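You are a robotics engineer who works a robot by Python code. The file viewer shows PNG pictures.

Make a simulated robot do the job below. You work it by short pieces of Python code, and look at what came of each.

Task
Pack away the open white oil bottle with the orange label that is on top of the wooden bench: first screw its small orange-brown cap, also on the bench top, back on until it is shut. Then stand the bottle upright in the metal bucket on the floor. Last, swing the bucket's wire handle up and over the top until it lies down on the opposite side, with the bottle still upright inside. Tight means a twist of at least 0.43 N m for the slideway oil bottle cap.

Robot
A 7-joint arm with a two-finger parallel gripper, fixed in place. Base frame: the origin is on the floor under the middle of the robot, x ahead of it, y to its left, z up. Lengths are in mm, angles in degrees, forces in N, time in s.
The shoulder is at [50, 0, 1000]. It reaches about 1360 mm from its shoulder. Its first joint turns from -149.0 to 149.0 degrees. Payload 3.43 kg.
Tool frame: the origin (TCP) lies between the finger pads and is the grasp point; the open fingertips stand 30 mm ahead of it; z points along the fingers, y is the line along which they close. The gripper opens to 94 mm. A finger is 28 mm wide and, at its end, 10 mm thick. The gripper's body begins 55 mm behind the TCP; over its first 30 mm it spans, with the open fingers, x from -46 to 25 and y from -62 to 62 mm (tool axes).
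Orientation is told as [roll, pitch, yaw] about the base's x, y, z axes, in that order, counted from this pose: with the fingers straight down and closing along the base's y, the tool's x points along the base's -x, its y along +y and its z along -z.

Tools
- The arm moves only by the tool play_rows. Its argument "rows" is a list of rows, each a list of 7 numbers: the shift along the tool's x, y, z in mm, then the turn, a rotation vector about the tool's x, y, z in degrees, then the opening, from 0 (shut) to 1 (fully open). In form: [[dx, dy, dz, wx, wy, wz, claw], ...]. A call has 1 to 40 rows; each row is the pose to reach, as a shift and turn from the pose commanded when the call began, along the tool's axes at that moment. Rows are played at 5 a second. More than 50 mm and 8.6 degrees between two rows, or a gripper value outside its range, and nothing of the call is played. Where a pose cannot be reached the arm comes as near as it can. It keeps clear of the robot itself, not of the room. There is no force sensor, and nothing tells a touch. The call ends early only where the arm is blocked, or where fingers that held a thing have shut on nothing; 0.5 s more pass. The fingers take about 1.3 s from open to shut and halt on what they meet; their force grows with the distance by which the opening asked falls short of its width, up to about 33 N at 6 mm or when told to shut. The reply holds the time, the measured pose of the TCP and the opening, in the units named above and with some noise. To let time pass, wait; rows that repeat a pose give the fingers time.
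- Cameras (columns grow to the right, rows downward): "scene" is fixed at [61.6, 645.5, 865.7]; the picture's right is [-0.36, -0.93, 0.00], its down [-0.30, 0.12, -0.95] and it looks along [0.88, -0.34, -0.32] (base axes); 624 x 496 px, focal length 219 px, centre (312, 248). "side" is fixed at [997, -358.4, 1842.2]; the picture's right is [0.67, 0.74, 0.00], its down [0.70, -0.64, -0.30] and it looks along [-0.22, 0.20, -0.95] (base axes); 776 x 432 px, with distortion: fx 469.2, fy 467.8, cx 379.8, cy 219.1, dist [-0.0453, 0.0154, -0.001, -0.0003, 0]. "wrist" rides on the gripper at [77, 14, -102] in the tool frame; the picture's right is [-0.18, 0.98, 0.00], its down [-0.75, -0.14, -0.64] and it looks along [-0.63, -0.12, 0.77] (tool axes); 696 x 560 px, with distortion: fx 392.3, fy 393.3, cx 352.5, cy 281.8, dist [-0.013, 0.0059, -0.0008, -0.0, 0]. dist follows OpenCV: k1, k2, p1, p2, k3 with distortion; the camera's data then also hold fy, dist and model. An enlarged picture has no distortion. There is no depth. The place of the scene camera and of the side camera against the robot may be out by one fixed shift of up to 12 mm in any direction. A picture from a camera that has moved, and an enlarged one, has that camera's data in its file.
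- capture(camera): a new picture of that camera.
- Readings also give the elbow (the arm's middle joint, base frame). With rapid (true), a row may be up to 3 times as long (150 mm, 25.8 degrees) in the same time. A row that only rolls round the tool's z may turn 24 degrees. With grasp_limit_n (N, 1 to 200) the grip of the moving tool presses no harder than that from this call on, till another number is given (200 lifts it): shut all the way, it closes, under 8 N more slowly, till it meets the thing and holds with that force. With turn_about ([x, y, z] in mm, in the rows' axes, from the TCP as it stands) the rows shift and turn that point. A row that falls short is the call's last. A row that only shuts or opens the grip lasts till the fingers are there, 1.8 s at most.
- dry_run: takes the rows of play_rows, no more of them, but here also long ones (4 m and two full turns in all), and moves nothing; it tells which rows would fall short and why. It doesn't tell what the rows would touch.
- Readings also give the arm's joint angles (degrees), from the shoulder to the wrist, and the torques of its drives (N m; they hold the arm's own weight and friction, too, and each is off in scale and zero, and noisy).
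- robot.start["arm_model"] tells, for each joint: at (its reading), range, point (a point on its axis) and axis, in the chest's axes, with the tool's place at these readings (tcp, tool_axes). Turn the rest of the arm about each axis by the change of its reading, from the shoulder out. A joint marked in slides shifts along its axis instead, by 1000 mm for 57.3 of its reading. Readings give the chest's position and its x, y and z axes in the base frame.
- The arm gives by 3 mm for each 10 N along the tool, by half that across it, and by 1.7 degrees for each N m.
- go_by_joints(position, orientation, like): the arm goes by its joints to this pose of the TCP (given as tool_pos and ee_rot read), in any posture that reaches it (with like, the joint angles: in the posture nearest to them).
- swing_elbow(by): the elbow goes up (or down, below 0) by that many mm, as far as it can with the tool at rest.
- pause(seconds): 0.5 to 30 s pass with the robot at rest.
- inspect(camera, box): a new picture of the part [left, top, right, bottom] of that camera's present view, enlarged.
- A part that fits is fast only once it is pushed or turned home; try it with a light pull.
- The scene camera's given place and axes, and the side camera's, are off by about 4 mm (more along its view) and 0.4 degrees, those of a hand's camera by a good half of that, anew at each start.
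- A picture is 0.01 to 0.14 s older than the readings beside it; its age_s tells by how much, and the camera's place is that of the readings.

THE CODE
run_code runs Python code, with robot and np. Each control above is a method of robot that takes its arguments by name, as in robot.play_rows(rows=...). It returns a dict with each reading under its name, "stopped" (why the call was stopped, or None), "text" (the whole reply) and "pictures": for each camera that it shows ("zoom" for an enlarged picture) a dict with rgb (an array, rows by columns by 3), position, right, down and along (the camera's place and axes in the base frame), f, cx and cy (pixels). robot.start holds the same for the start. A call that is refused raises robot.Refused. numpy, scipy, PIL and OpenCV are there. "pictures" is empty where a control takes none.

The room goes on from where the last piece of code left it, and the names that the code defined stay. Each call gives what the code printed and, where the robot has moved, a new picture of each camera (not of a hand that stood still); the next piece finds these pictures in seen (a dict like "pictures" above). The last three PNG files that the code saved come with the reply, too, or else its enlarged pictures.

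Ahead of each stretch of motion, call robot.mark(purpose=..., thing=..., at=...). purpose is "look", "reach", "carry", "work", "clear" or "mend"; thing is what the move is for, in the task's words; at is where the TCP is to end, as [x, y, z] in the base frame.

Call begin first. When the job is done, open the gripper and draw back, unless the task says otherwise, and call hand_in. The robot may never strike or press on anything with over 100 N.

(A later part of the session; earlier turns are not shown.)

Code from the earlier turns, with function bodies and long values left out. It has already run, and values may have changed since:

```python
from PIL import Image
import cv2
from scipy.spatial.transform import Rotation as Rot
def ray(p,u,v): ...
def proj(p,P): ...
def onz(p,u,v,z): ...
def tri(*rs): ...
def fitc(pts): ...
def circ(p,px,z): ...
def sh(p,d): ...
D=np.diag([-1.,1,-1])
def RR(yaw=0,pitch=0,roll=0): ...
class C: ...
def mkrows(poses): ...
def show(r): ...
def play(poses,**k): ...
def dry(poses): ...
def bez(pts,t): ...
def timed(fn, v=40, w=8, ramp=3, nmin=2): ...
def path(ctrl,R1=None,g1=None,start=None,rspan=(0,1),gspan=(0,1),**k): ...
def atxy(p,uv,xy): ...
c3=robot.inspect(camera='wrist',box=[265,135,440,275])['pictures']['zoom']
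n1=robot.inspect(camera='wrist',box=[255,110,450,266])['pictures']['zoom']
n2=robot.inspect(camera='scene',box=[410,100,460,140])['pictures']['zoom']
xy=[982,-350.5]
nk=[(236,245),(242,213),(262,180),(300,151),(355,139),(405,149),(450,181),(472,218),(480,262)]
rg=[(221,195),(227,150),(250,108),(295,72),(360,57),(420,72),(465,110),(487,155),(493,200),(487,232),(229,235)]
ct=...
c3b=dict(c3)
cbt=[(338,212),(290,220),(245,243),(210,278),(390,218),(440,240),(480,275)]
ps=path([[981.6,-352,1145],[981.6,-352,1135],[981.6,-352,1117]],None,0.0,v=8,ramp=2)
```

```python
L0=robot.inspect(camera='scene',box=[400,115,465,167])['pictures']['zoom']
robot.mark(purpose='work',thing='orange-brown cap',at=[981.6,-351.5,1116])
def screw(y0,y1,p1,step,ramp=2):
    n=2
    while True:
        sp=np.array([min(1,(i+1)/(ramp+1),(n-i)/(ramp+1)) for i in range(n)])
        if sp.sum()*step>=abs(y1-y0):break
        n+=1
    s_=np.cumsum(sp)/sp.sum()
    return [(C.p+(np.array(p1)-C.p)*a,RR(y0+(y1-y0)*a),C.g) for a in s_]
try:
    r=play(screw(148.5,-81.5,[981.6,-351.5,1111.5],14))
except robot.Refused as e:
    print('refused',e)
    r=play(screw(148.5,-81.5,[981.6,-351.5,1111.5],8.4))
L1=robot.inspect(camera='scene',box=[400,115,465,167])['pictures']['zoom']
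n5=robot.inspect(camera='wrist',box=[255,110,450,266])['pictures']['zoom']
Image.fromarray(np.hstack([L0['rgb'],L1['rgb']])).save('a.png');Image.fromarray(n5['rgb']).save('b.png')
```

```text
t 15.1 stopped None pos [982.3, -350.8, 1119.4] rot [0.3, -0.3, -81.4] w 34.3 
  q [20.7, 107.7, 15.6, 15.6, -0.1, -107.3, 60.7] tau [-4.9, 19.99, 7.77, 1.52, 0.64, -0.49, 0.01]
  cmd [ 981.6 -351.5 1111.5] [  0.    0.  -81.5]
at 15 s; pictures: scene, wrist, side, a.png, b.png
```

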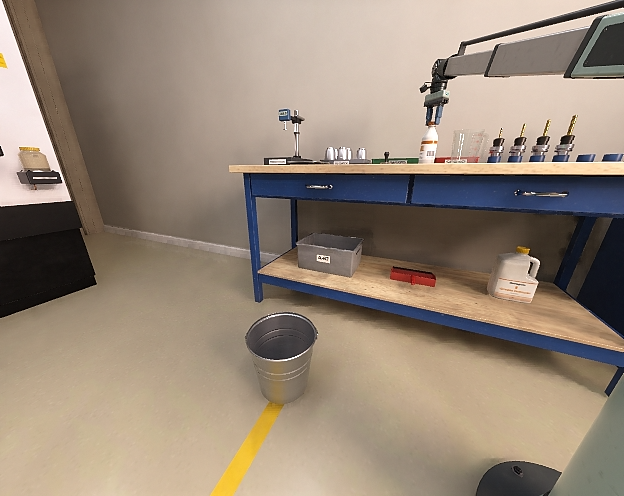

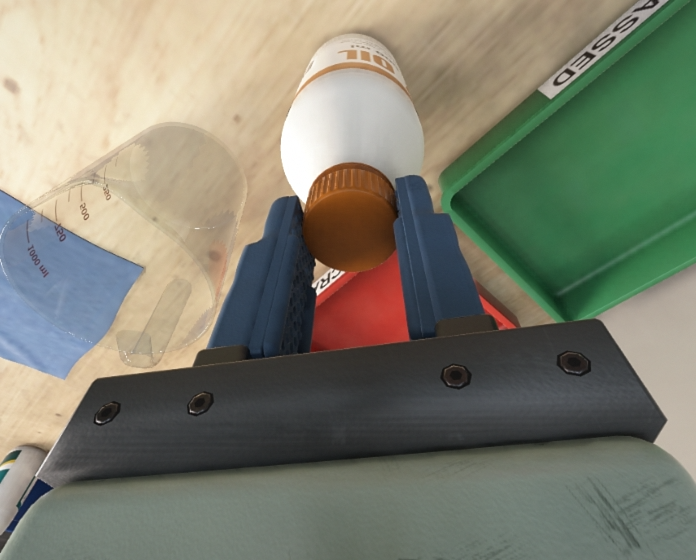

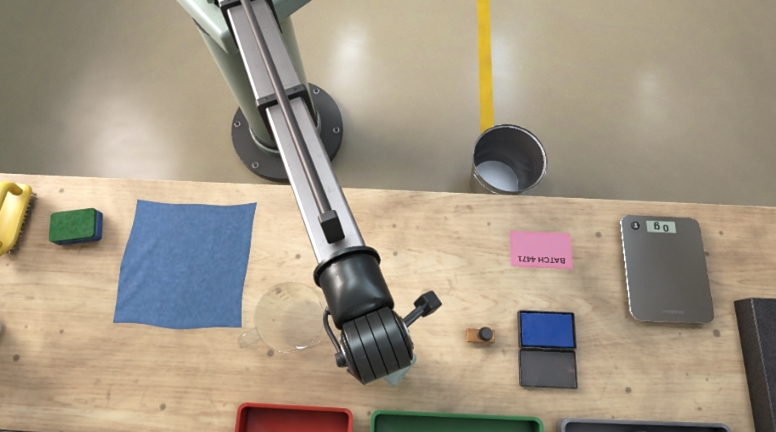

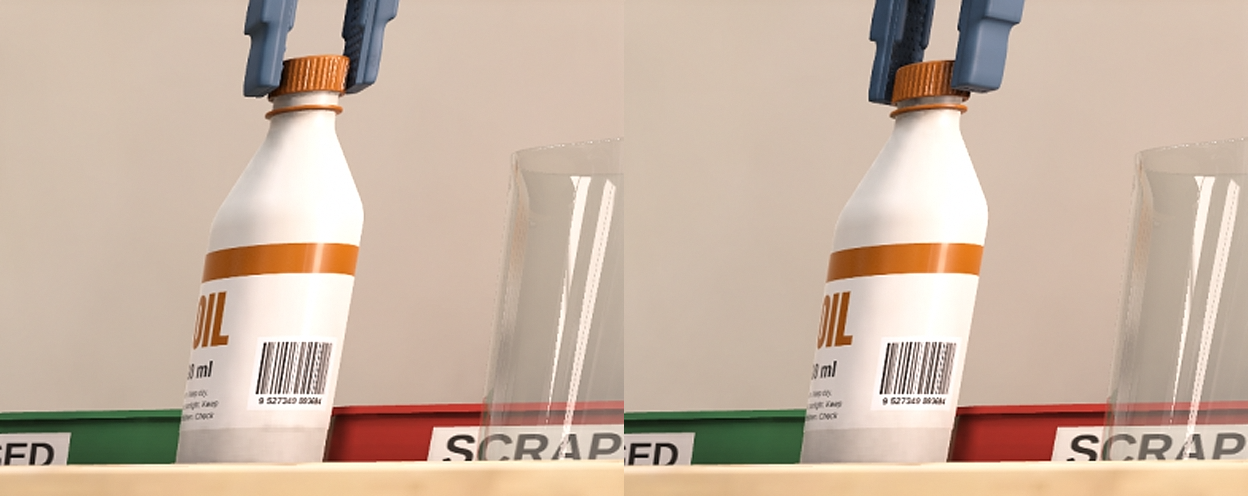

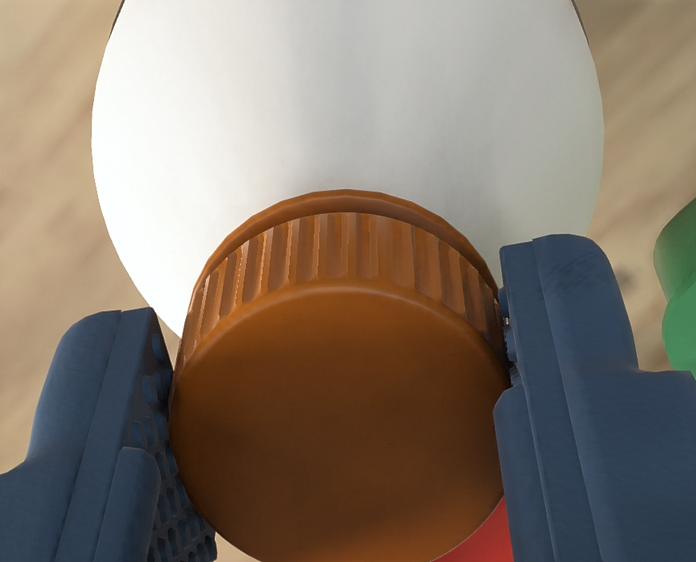

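```python
robot.mark(purpose='work',thing='orange-brown cap',at=[981.6,-351.2,1116])
r=play(screw(-81.5,-141.5,[981.6,-351.2,1108],12,ramp=1))
if r['joint torques'][6]<0.15 and not r['stopped']:
    r=play(screw(-141.5,-190.5,[981.6,-351.2,1106.5],12,ramp=1))
L2=robot.inspect(camera='scene',box=[400,115,465,167])['pictures']['zoom']
n6=robot.inspect(camera='wrist',box=[255,110,450,266])['pictures']['zoom']
Image.fromarray(np.hstack([L1['rgb'],L2['rgb']])).save('a.png');Image.fromarray(n6['rgb']).save('b.png')
```

```text
t 16.6 stopped None pos [982.6, -351.7, 1117.9] rot [-0.1, 0.3, -140.8] w 34.3 
  q [20.7, 107.7, 15.6, 15.6, 0.2, -107.7, 120.3] tau [-2.05, 15.39, 8.87, 3.06, 0.12, 0.28, 0.12]
  cmd [ 981.6 -351.2 1108. ] [   0.     0.  -141.5]
t 18.1 stopped None pos [981.0, -351.5, 1117.2] rot [0.0, 0.1, 170.0] w 34.3 
  q [20.7, 107.7, 15.6, 15.6, 0.0, -107.6, 169.3] tau [-3.5, 11.14, 6.82, 0.95, 0.27, 0.19, 0.07]
  cmd [ 981.6 -351.2 1106.5] [  0.    0.  169.5]
at 18 s; pictures: scene, wrist, side, a.png, b.png
```

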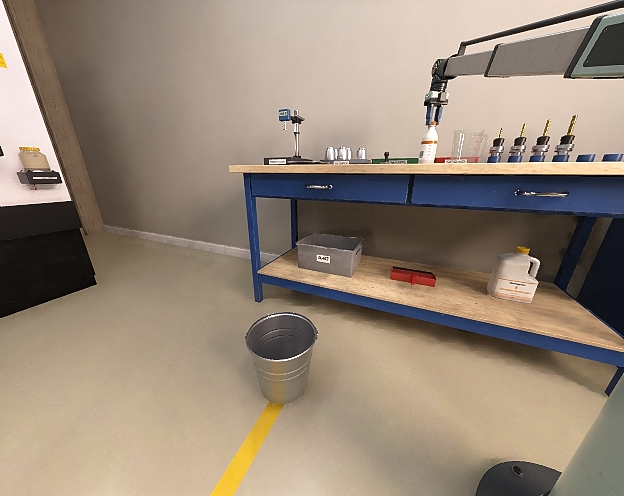

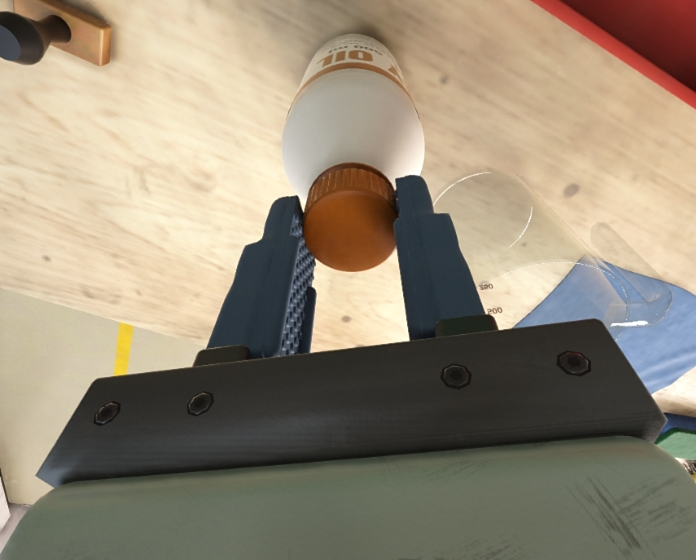

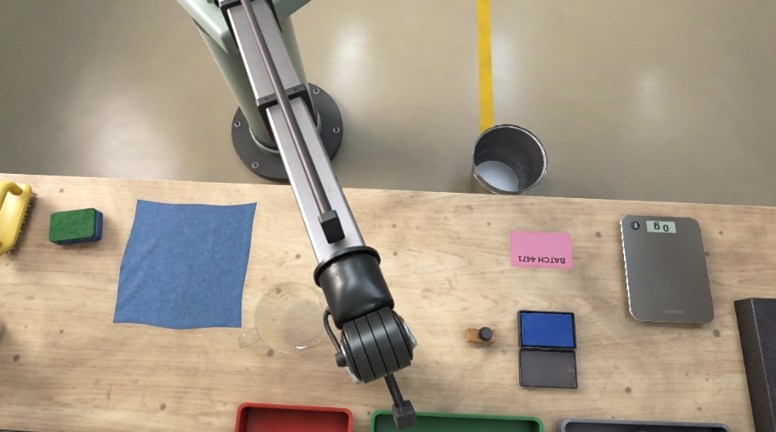

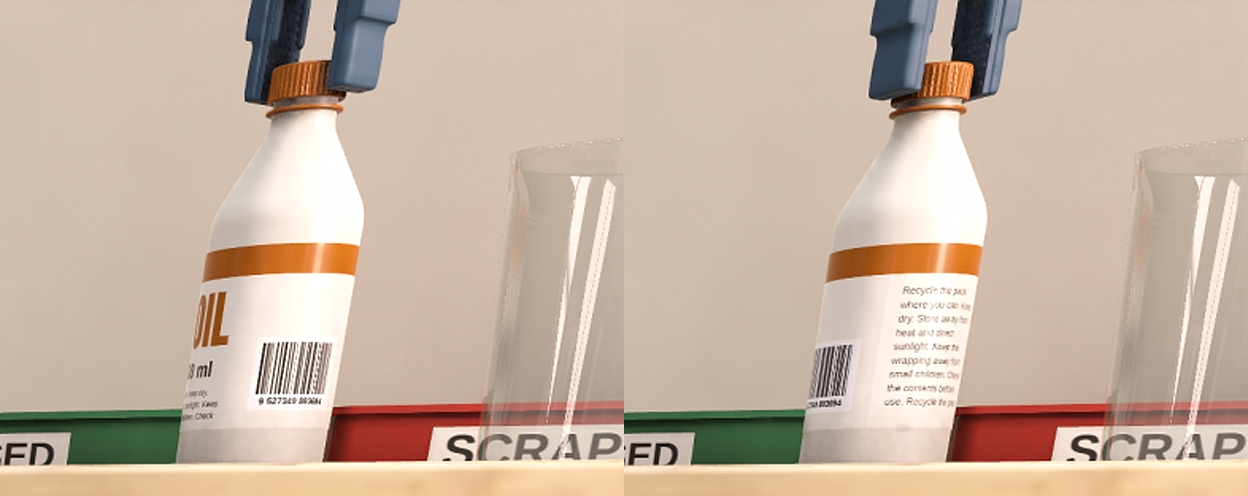

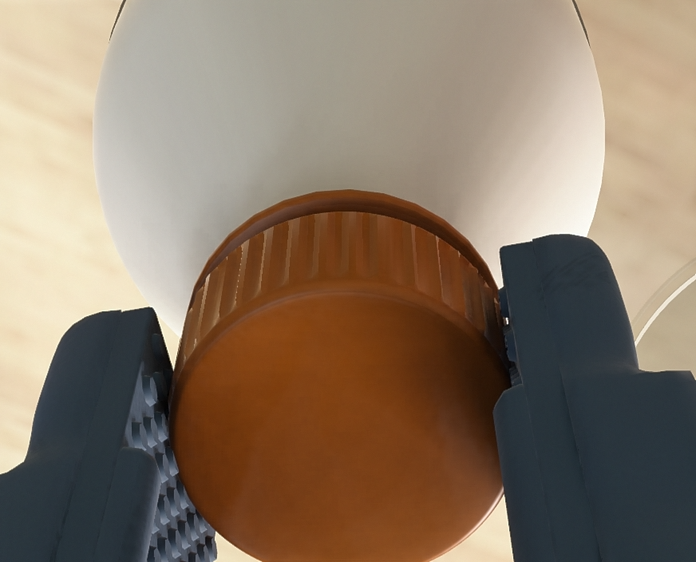

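```python
for i in range(2):
    r=robot.pause(seconds=0.5);show(r)
def unwrap(p,c,rad=35.6,z0=915,z1=1025,a0=0,a1=360,k=4):
    A,Z=np.meshgrid(np.radians(np.arange(a0,a1,1/k)),np.arange(z1,z0,-0.25))
    P=np.stack([c[0]+rad*np.cos(A),c[1]+rad*np.sin(A),Z],-1)
    uv=proj(p,P.reshape(-1,3)).reshape(*A.shape,2).astype(np.float32)
    return cv2.remap(p['rgb'],uv[...,0],uv[...,1],cv2.INTER_LINEAR)
cB=atxy(L0,(284,262),[982,-351])[:2];print(cB)
U=[unwrap(p,cB,a0=53,a1=213) for p in (L0,L1,L2)]
Image.fromarray(np.vstack(U)).save('a.png')
w0=robot.inspect(camera='wrist',box=[285,20,425,132])['pictures']['zoom']
cl=robot.inspect(camera='side',box=[90,185,350,345])['pictures']['zoom']
Image.fromarray(w0['rgb']).save('b.png');Image.fromarray(cl['rgb']).save('c.png')
```

```text
t 18.6 stopped None pos [980.9, -351.5, 1117.2] rot [0.0, 0.2, 169.9] w 34.3 
  q [20.7, 107.7, 15.6, 15.6, 0.0, -107.6, 169.4] tau [-3.66, 11.19, 7.39, 0.87, 0.26, -0.02, 0.13]
  cmd [ 981.6 -351.2 1106.5] [  0.    0.  169.5]
t 19.1 stopped None pos [980.9, -351.3, 1117.2] rot [0.0, 0.1, 170.0] w 34.3 
  q [20.7, 107.7, 15.6, 15.6, 0.0, -107.6, 169.4] tau [-2.65, 11.41, 7.38, 1.31, 0.34, -0.06, 0.13]
  cmd [ 981.6 -351.2 1106.5] [  0.    0.  169.5]
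[ 982.11 -350.9 ]
at 19 s; pictures: scene, wrist, side, a.png, b.png, c.png
```

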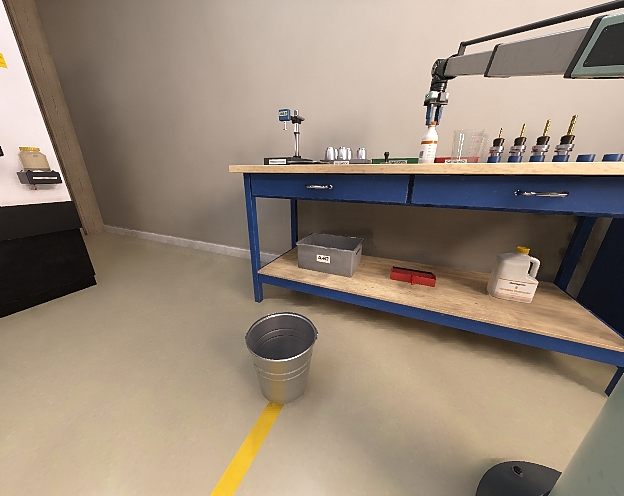

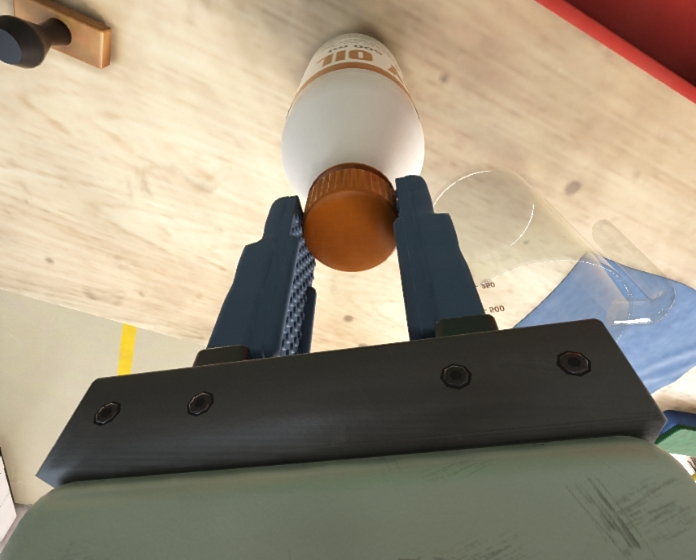

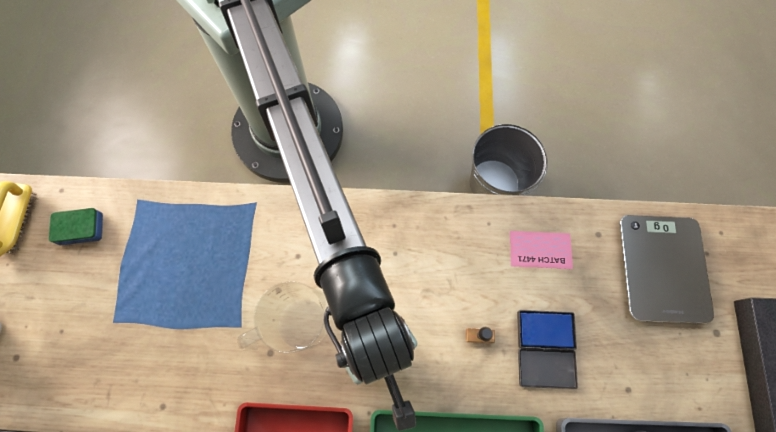

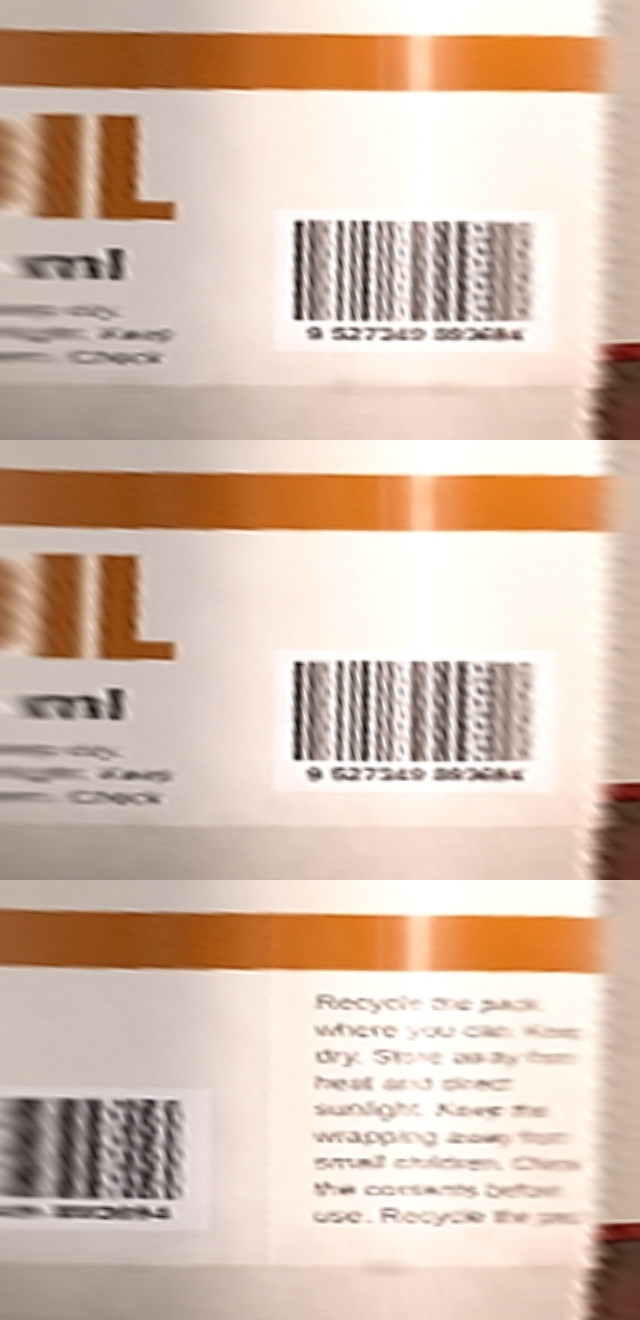

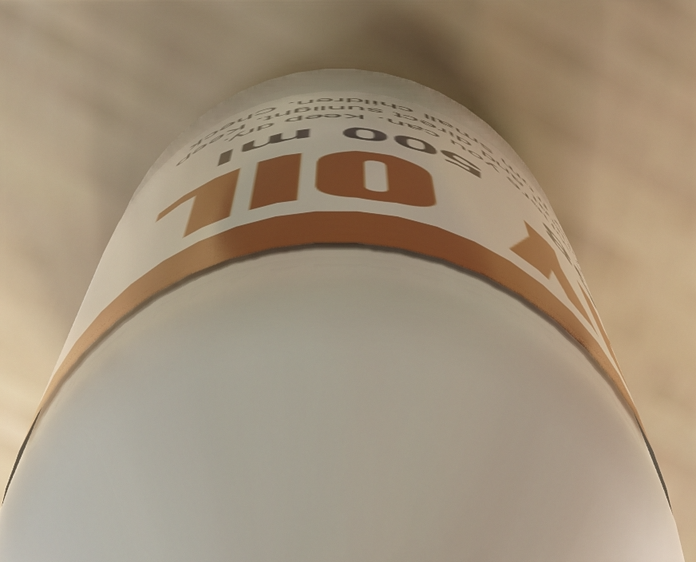

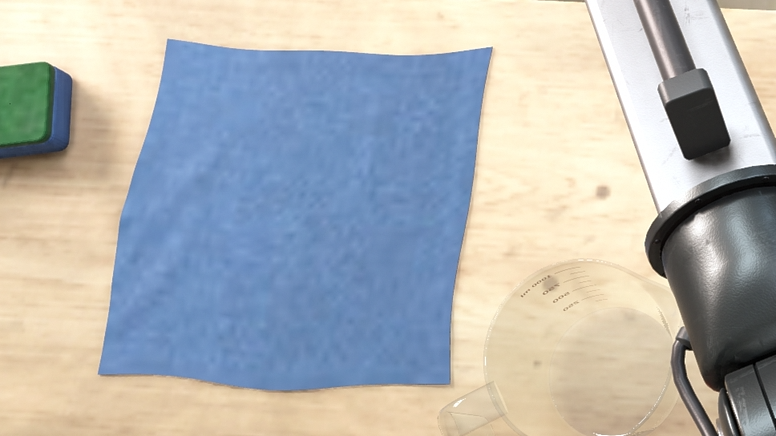

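```python
robot.mark(purpose='work',thing='orange-brown cap',at=[981.5,-351.3,1116])
B=np.array([981.5,-351.3,0]);Z=lambda z:B+[0,0,z]
ps=[(Z(1112),C.R,0.0),(Z(1116.5),C.R,0.0),(Z(1116.5),C.R,0.52)]
for y in (-182,-166,-144,-121,-98,-75,-59,-50.5): ps.append((Z(1116.5),RR(y),0.52))
ps.append((Z(1116.5),RR(-50.5),0.0))
r=play(ps)
n7=robot.inspect(camera='wrist',box=[255,110,450,266])['pictures']['zoom']
w1=robot.inspect(camera='wrist',box=[285,20,425,132])['pictures']['zoom']
L3=robot.inspect(camera='scene',box=[400,115,465,167])['pictures']['zoom']
if abs(r['width']-34.3)<1.5:
    r=play([(Z(z),C.R,0.0) for z in (1112,1106,1100,1096)])
n8=robot.inspect(camera='wrist',box=[255,110,450,266])['pictures']['zoom']
L4=robot.inspect(camera='scene',box=[400,115,465,167])['pictures']['zoom']
Image.fromarray(np.hstack([L3['rgb'],L4['rgb']])).save('a.png');Image.fromarray(np.hstack([n7['rgb'],n8['rgb']])).save('b.png')
```

```text
t 22.9 stopped None pos [981.1, -350.7, 1117.6] rot [-0.1, -0.2, -50.3] w 34.3 
  q [20.6, 107.7, 15.6, 15.6, -0.2, -107.5, 29.7] tau [-2.21, 35.03, 13.41, 7.53, 0.14, -0.09, -0.01]
  cmd [ 981.5 -351.3 1116.5] [  0.    0.  -50.5]
t 23.9 stopped None pos [980.8, -350.6, 1117.4] rot [0.1, -0.5, -50.2] w 34.3 
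  q [20.6, 107.6, 15.6, 15.6, -0.2, -107.2, 29.7] tau [-1.88, -8.58, -1.2, -8.02, 0.23, -0.38, -0.04]
  cmd [ 981.5 -351.3 1096. ] [  0.    0.  -50.5]
at 24 s; pictures: scene, wrist, side, a.png, b.png
```

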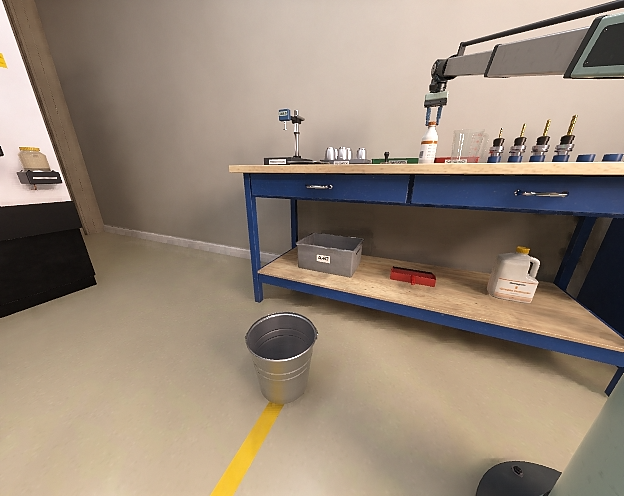

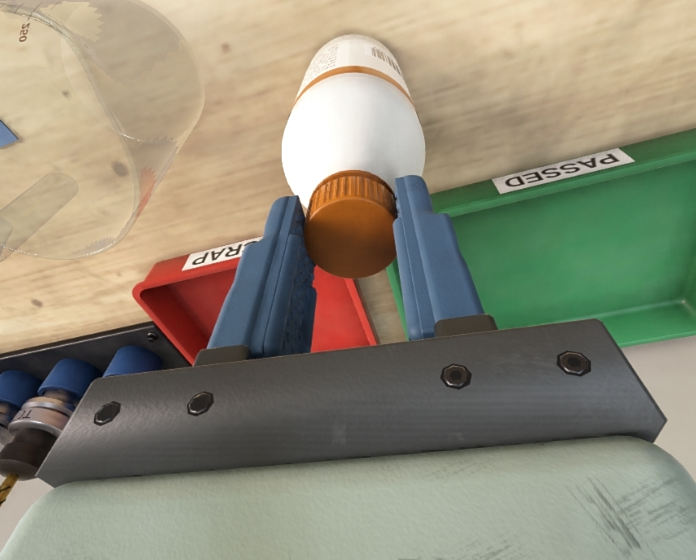

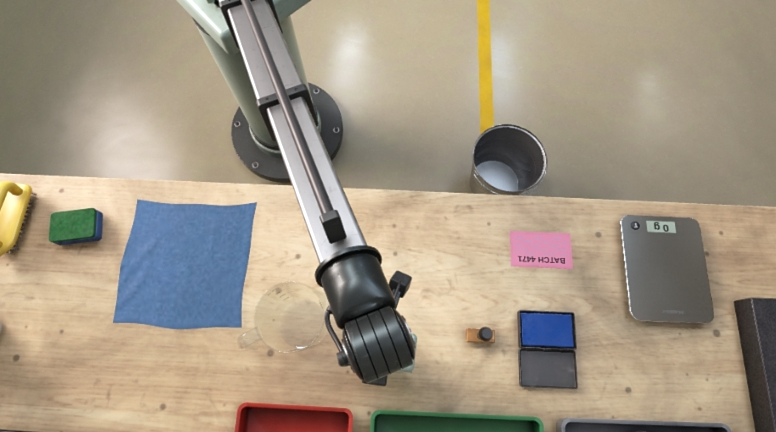

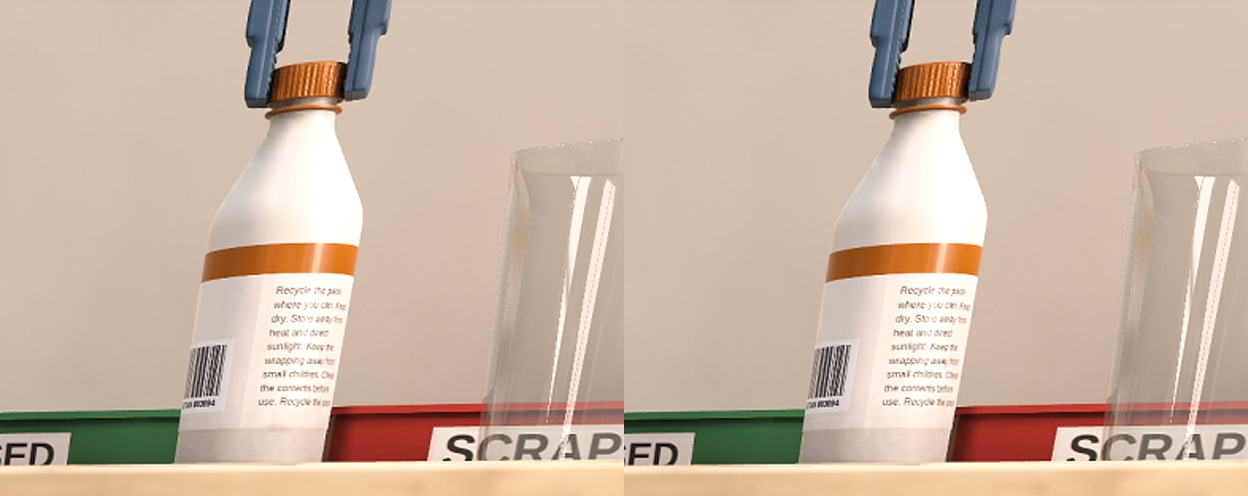

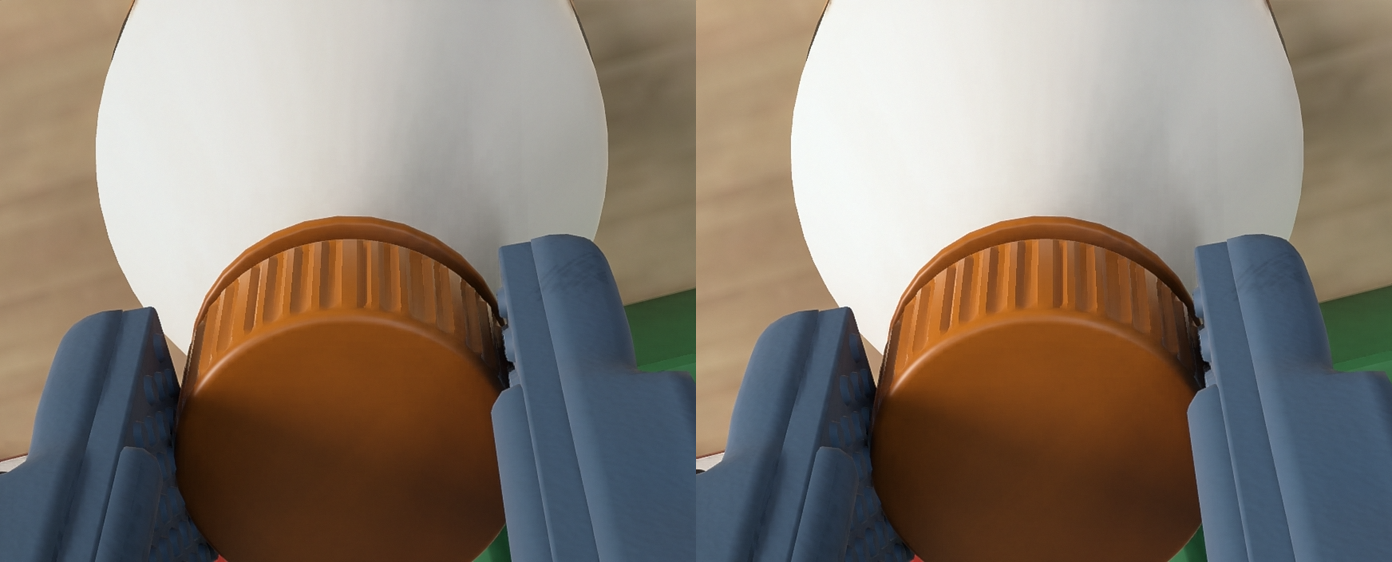

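```python
def twist(y0,y1,z1,step=8,off=-1.7):
    c=C.p+C.R@[off,0,0]
    out=[]
    for p,R,g in screw(y0,y1,[c[0],c[1],z1],step,ramp=1):
        q=np.array([c[0],c[1],p[2]])-R@[off,0,0]
        out.append((q,R,g))
    return out
r=play(twist(-50.5,-80.5,1096))
w2=robot.inspect(camera='wrist',box=[285,20,425,132])['pictures']['zoom']
n9=robot.inspect(camera='wrist',box=[255,110,450,266])['pictures']['zoom']
L5=robot.inspect(camera='scene',box=[400,115,465,167])['pictures']['zoom']
Image.fromarray(np.vstack([unwrap(p,cB,a0=53,a1=213) for p in (L4,L5)])).save('a.png')
Image.fromarray(np.hstack([n8['rgb'],n9['rgb']])).save('b.png');Image.fromarray(np.hstack([w1['rgb'],w2['rgb']])).save('c.png')
```

```text
t 25.3 stopped None pos [981.7, -349.2, 1115.8] rot [0.2, -0.4, -79.6] w 34.3 
  q [20.6, 107.5, 15.6, 15.6, -0.2, -107.2, 58.9] tau [-2.3, -9.43, -0.94, -7.76, 0.12, -0.42, 0.36]
  cmd [ 982.3  -350.94 1096.  ] [  0.    0.  -80.5]
at 25 s; pictures: scene, wrist, side, a.png, b.png, c.png
```

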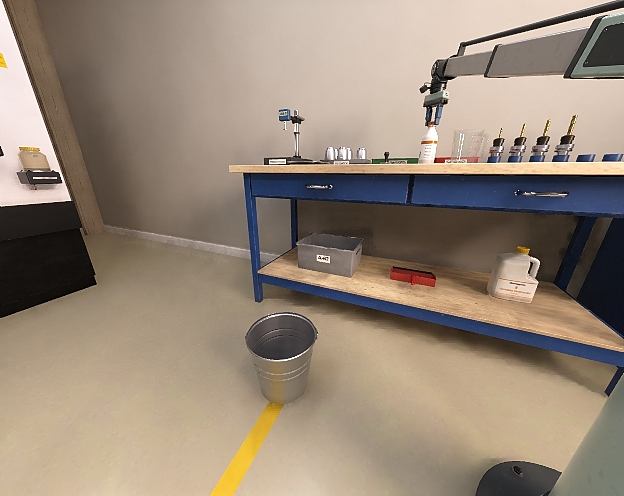

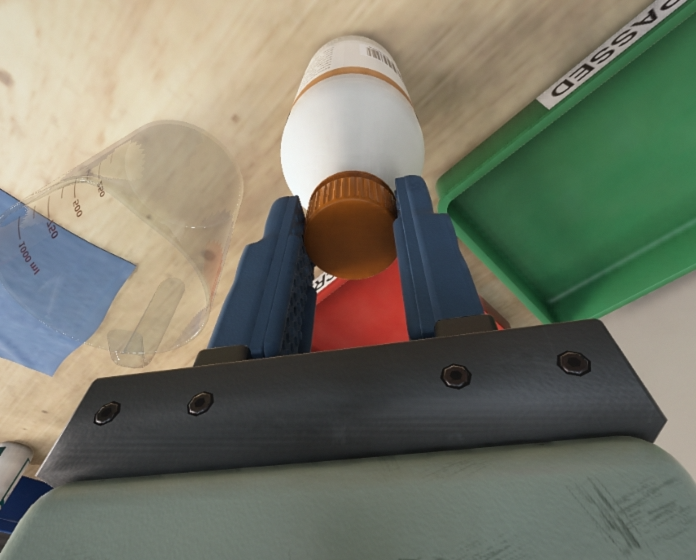

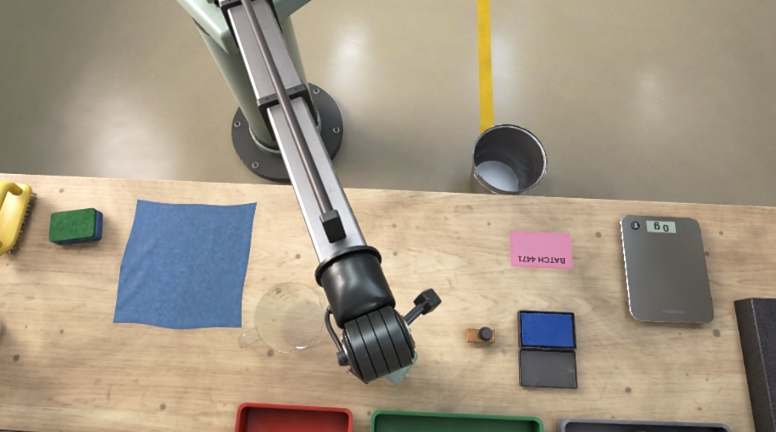

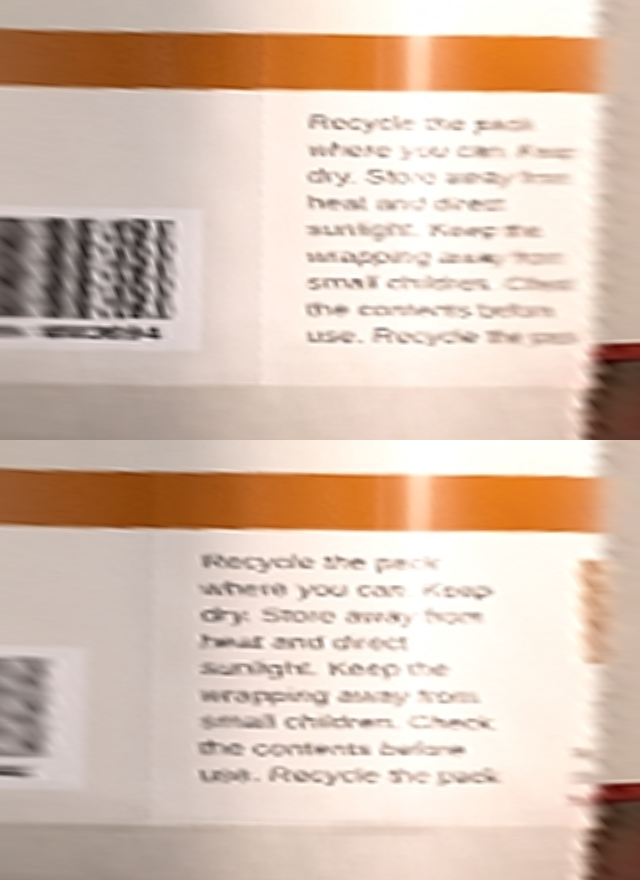

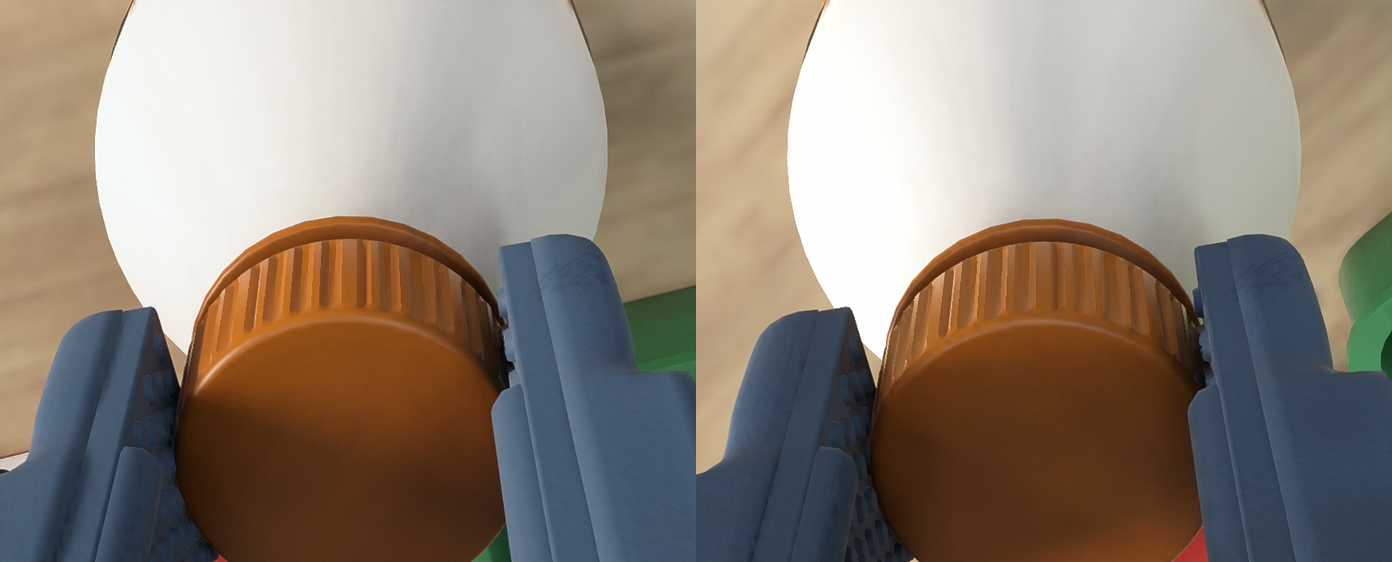

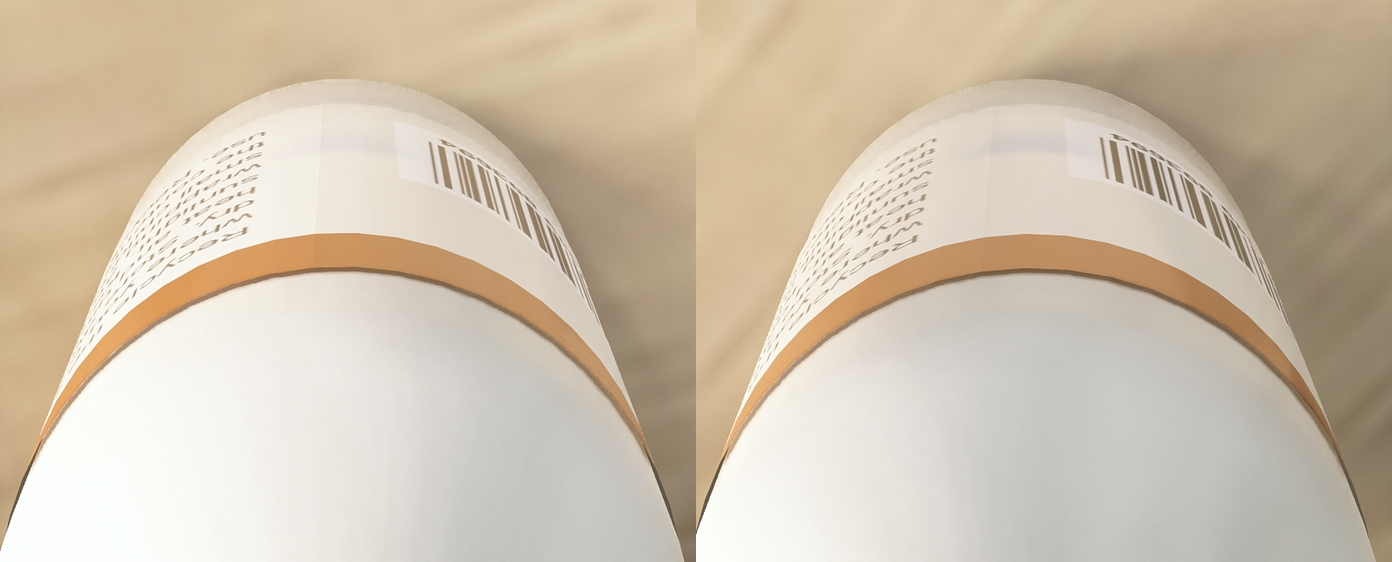

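```python
pre=[(np.array([C.p[0],C.p[1],z]),C.R,0.0) for z in (1092,1089)]
tw=[(np.array([p[0],p[1],1089.]),R,g) for p,R,g in twist(-80.5,-102.5,1089,step=6)]
r=play(pre+tw)
w3=robot.inspect(camera='wrist',box=[285,20,425,132])['pictures']['zoom']
n10=robot.inspect(camera='wrist',box=[255,110,450,266])['pictures']['zoom']
L6=robot.inspect(camera='scene',box=[400,115,465,167])['pictures']['zoom']
Image.fromarray(np.hstack([L5['rgb'],L6['rgb']])).save('a.png')
Image.fromarray(np.hstack([n9['rgb'],n10['rgb']])).save('b.png');Image.fromarray(np.hstack([w2['rgb'],w3['rgb']])).save('c.png')
```

```text
t 26.2 stopped stopped in row 3: the arm was blocked; the commanded pose is now the measured one pos [982.9, -351.1, 1112.5] rot [0.2, -0.5, -80.0] w 34.3 
  q [20.6, 107.4, 15.6, 15.6, -0.2, -107.1, 59.3] tau [-2.47, 34.72, 12.58, 7.04, 0.01, 0.01, -0.05]
  cmd [ 982.95 -350.95 1089.  ] [   0.     0.  -102.5]
clock: 26.2
tool_pos: [982.9, -351.1, 1112.5]
ee_rot: [0.2, -0.5, -80.0]
width: 34.3
joint angles: [20.6, 107.4, 15.6, 15.6, -0.2, -107.1, 59.3]
joint torques: [-2.47, 34.72, 12.58, 7.04, 0.01, 0.01, -0.05]
elbow: [894.7, -314.7, 1283.3]
joints allow a turn about the tool's z of: [110.0, -230.0]
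chest position: [0.3, 0.9, 999.1]
chest axes: [[1.0, 0.0, 0.0], [0.0, 1.0, 0.0], [0.0, 0.0, 1.0]]
stopped in row 3: the arm was blocked; the commanded pose is now the measured one
at 26 s; pictures: scene, wrist, side, a.png, b.png, c.png
```

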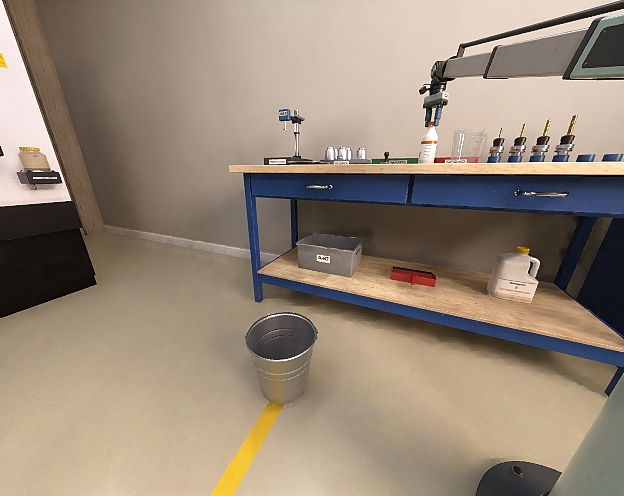

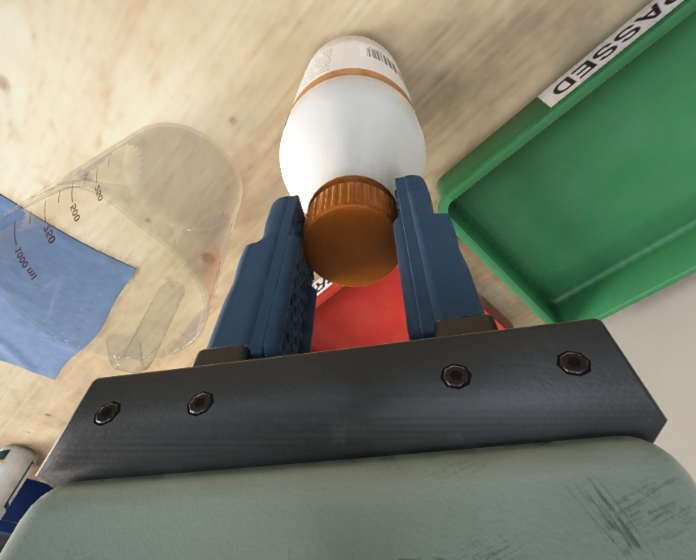

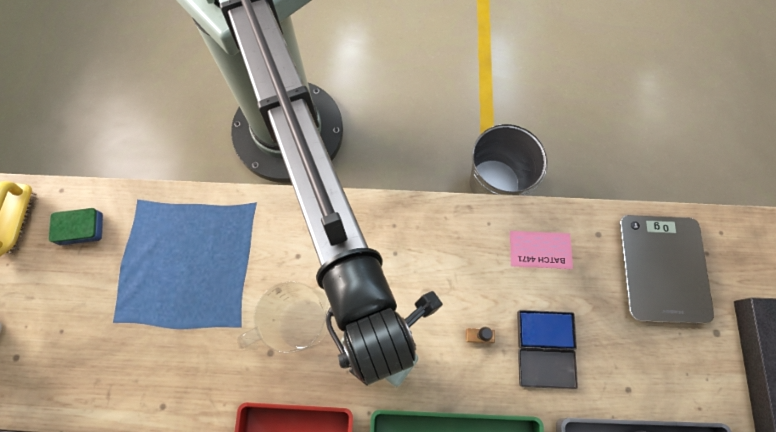

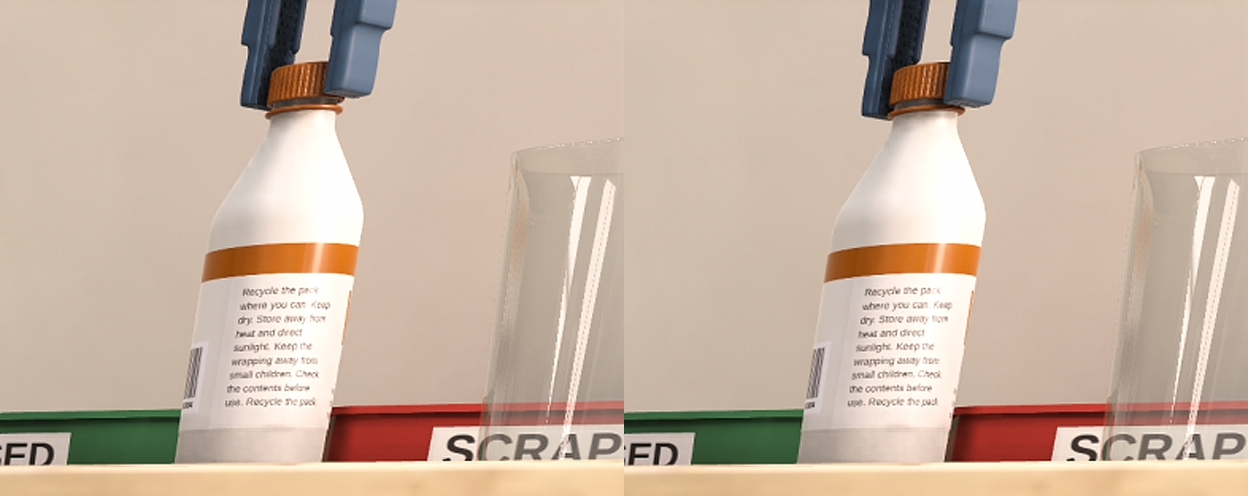

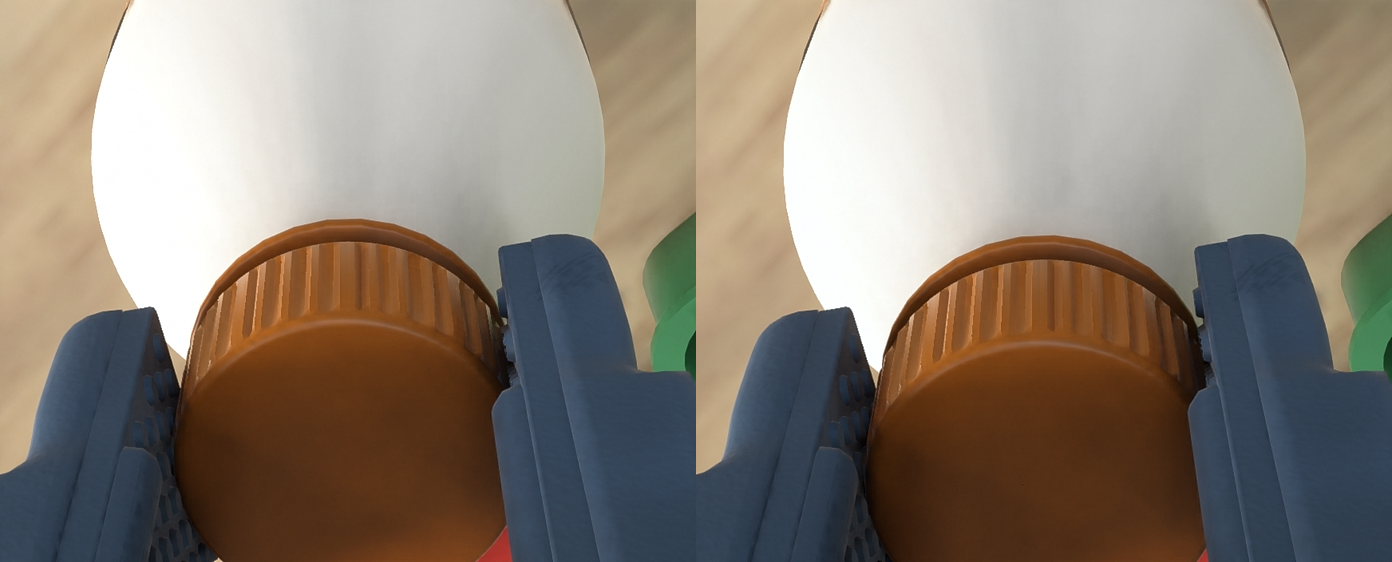

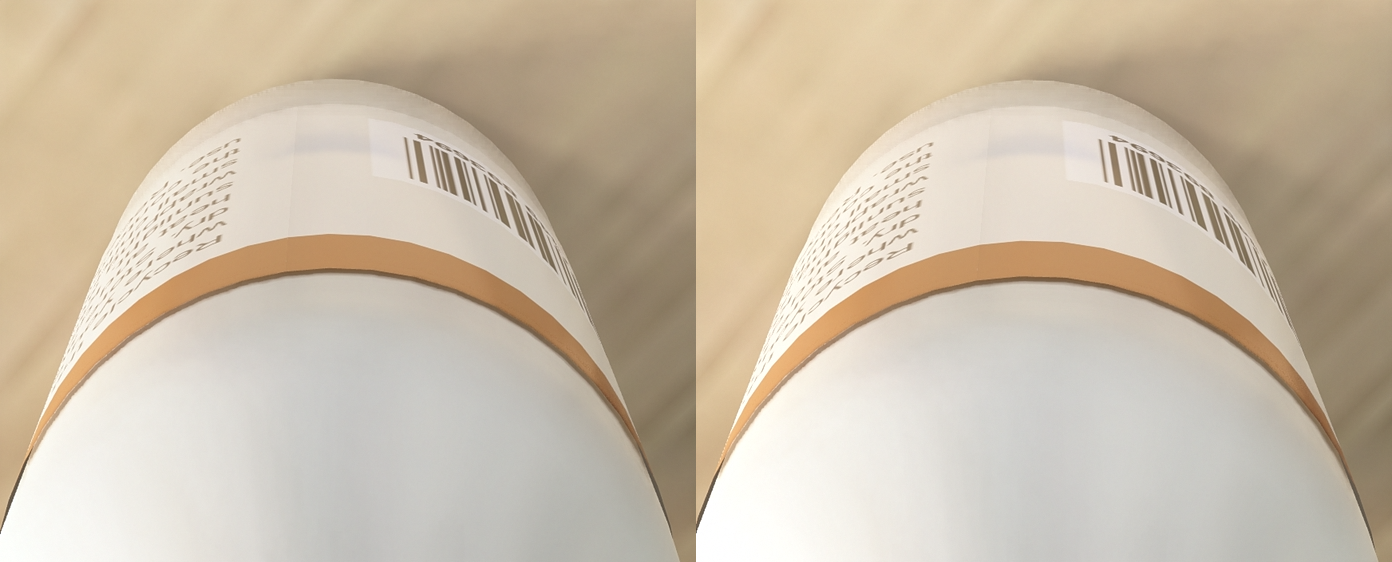

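```python
AM=robot.start['arm_model']
def fk(q):
    p=np.array(AM['tcp'],float);R=np.array(AM['tool_axes'],float).T
    for i in range(6,-1,-1):
        d=q[i]-AM['at'][i];a=np.array(AM['axis'][i]);o=np.array(AM['point'][i])
        if AM['slides'][i]: p=p+a*d*1000/57.3
        else:
            M=Rot.from_rotvec(a*np.radians(d)).as_matrix();p=o+M@(p-o);R=M@R
    return p+[0,0,1000],R
p,R=fk(r['joint angles']);print(p,Rot.from_matrix(R@D).as_euler('xyz',degrees=True))
C.p=(p+np.array(r['tool_pos']))/2;C.R=RR(-79.95,-0.4,0.2);C.g=0
robot.mark(purpose='work',thing='orange-brown cap',at=[982,-351.3,1117])
B=np.array([982.0,-351.3,0])
r=play([(C.p,C.R,0.46),(Z(1117),RR(-80),0.46),(Z(1117),RR(-80),0.0)])
w4=robot.inspect(camera='wrist',box=[285,20,425,132])['pictures']['zoom']
n11=robot.inspect(camera='wrist',box=[255,110,450,266])['pictures']['zoom']
ps=[(Z(z),C.R,0.0) for z in (1112,1106,1101,1098,1096.5)]+[(Z(1096.5),RR(-80-a),0.0) for a in (0.8,1.6,2.4,3.0,3.5,3.9,4.2,4.4)]
r=play(ps)
w5=robot.inspect(camera='wrist',box=[285,20,425,132])['pictures']['zoom']
n12=robot.inspect(camera='wrist',box=[255,110,450,266])['pictures']['zoom']
Image.fromarray(np.hstack([n11['rgb'],n12['rgb']])).save('b.png');Image.fromarray(np.hstack([w4['rgb'],w5['rgb']])).save('c.png')
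```

```text
[ 983.96 -351.71 1112.41] [  0.16  -0.32 -79.96]
t 28.5 stopped None pos [980.8, -351.0, 1117.2] rot [-0.1, -0.3, -79.9] w 34.3 
  q [20.6, 107.7, 15.6, 15.6, -0.2, -107.7, 59.3] tau [-2.78, 39.42, 14.1, 8.57, 0.12, -0.19, 0.03]
  cmd [ 982.  -351.3 1117. ] [  0.   0. -80.]
t 31.3 stopped None pos [981.2, -351.7, 1116.9] rot [0.2, -0.3, -83.8] w 34.3 
  q [20.6, 107.6, 15.6, 15.6, -0.3, -107.4, 63.1] tau [-4.92, -2.49, 2.43, -3.56, 0.46, -0.27, 0.24]
  cmd [ 982.  -351.3 1096.5] [  0.    0.  -84.4]
at 31 s; pictures: scene, wrist, side, b.png, c.png
```

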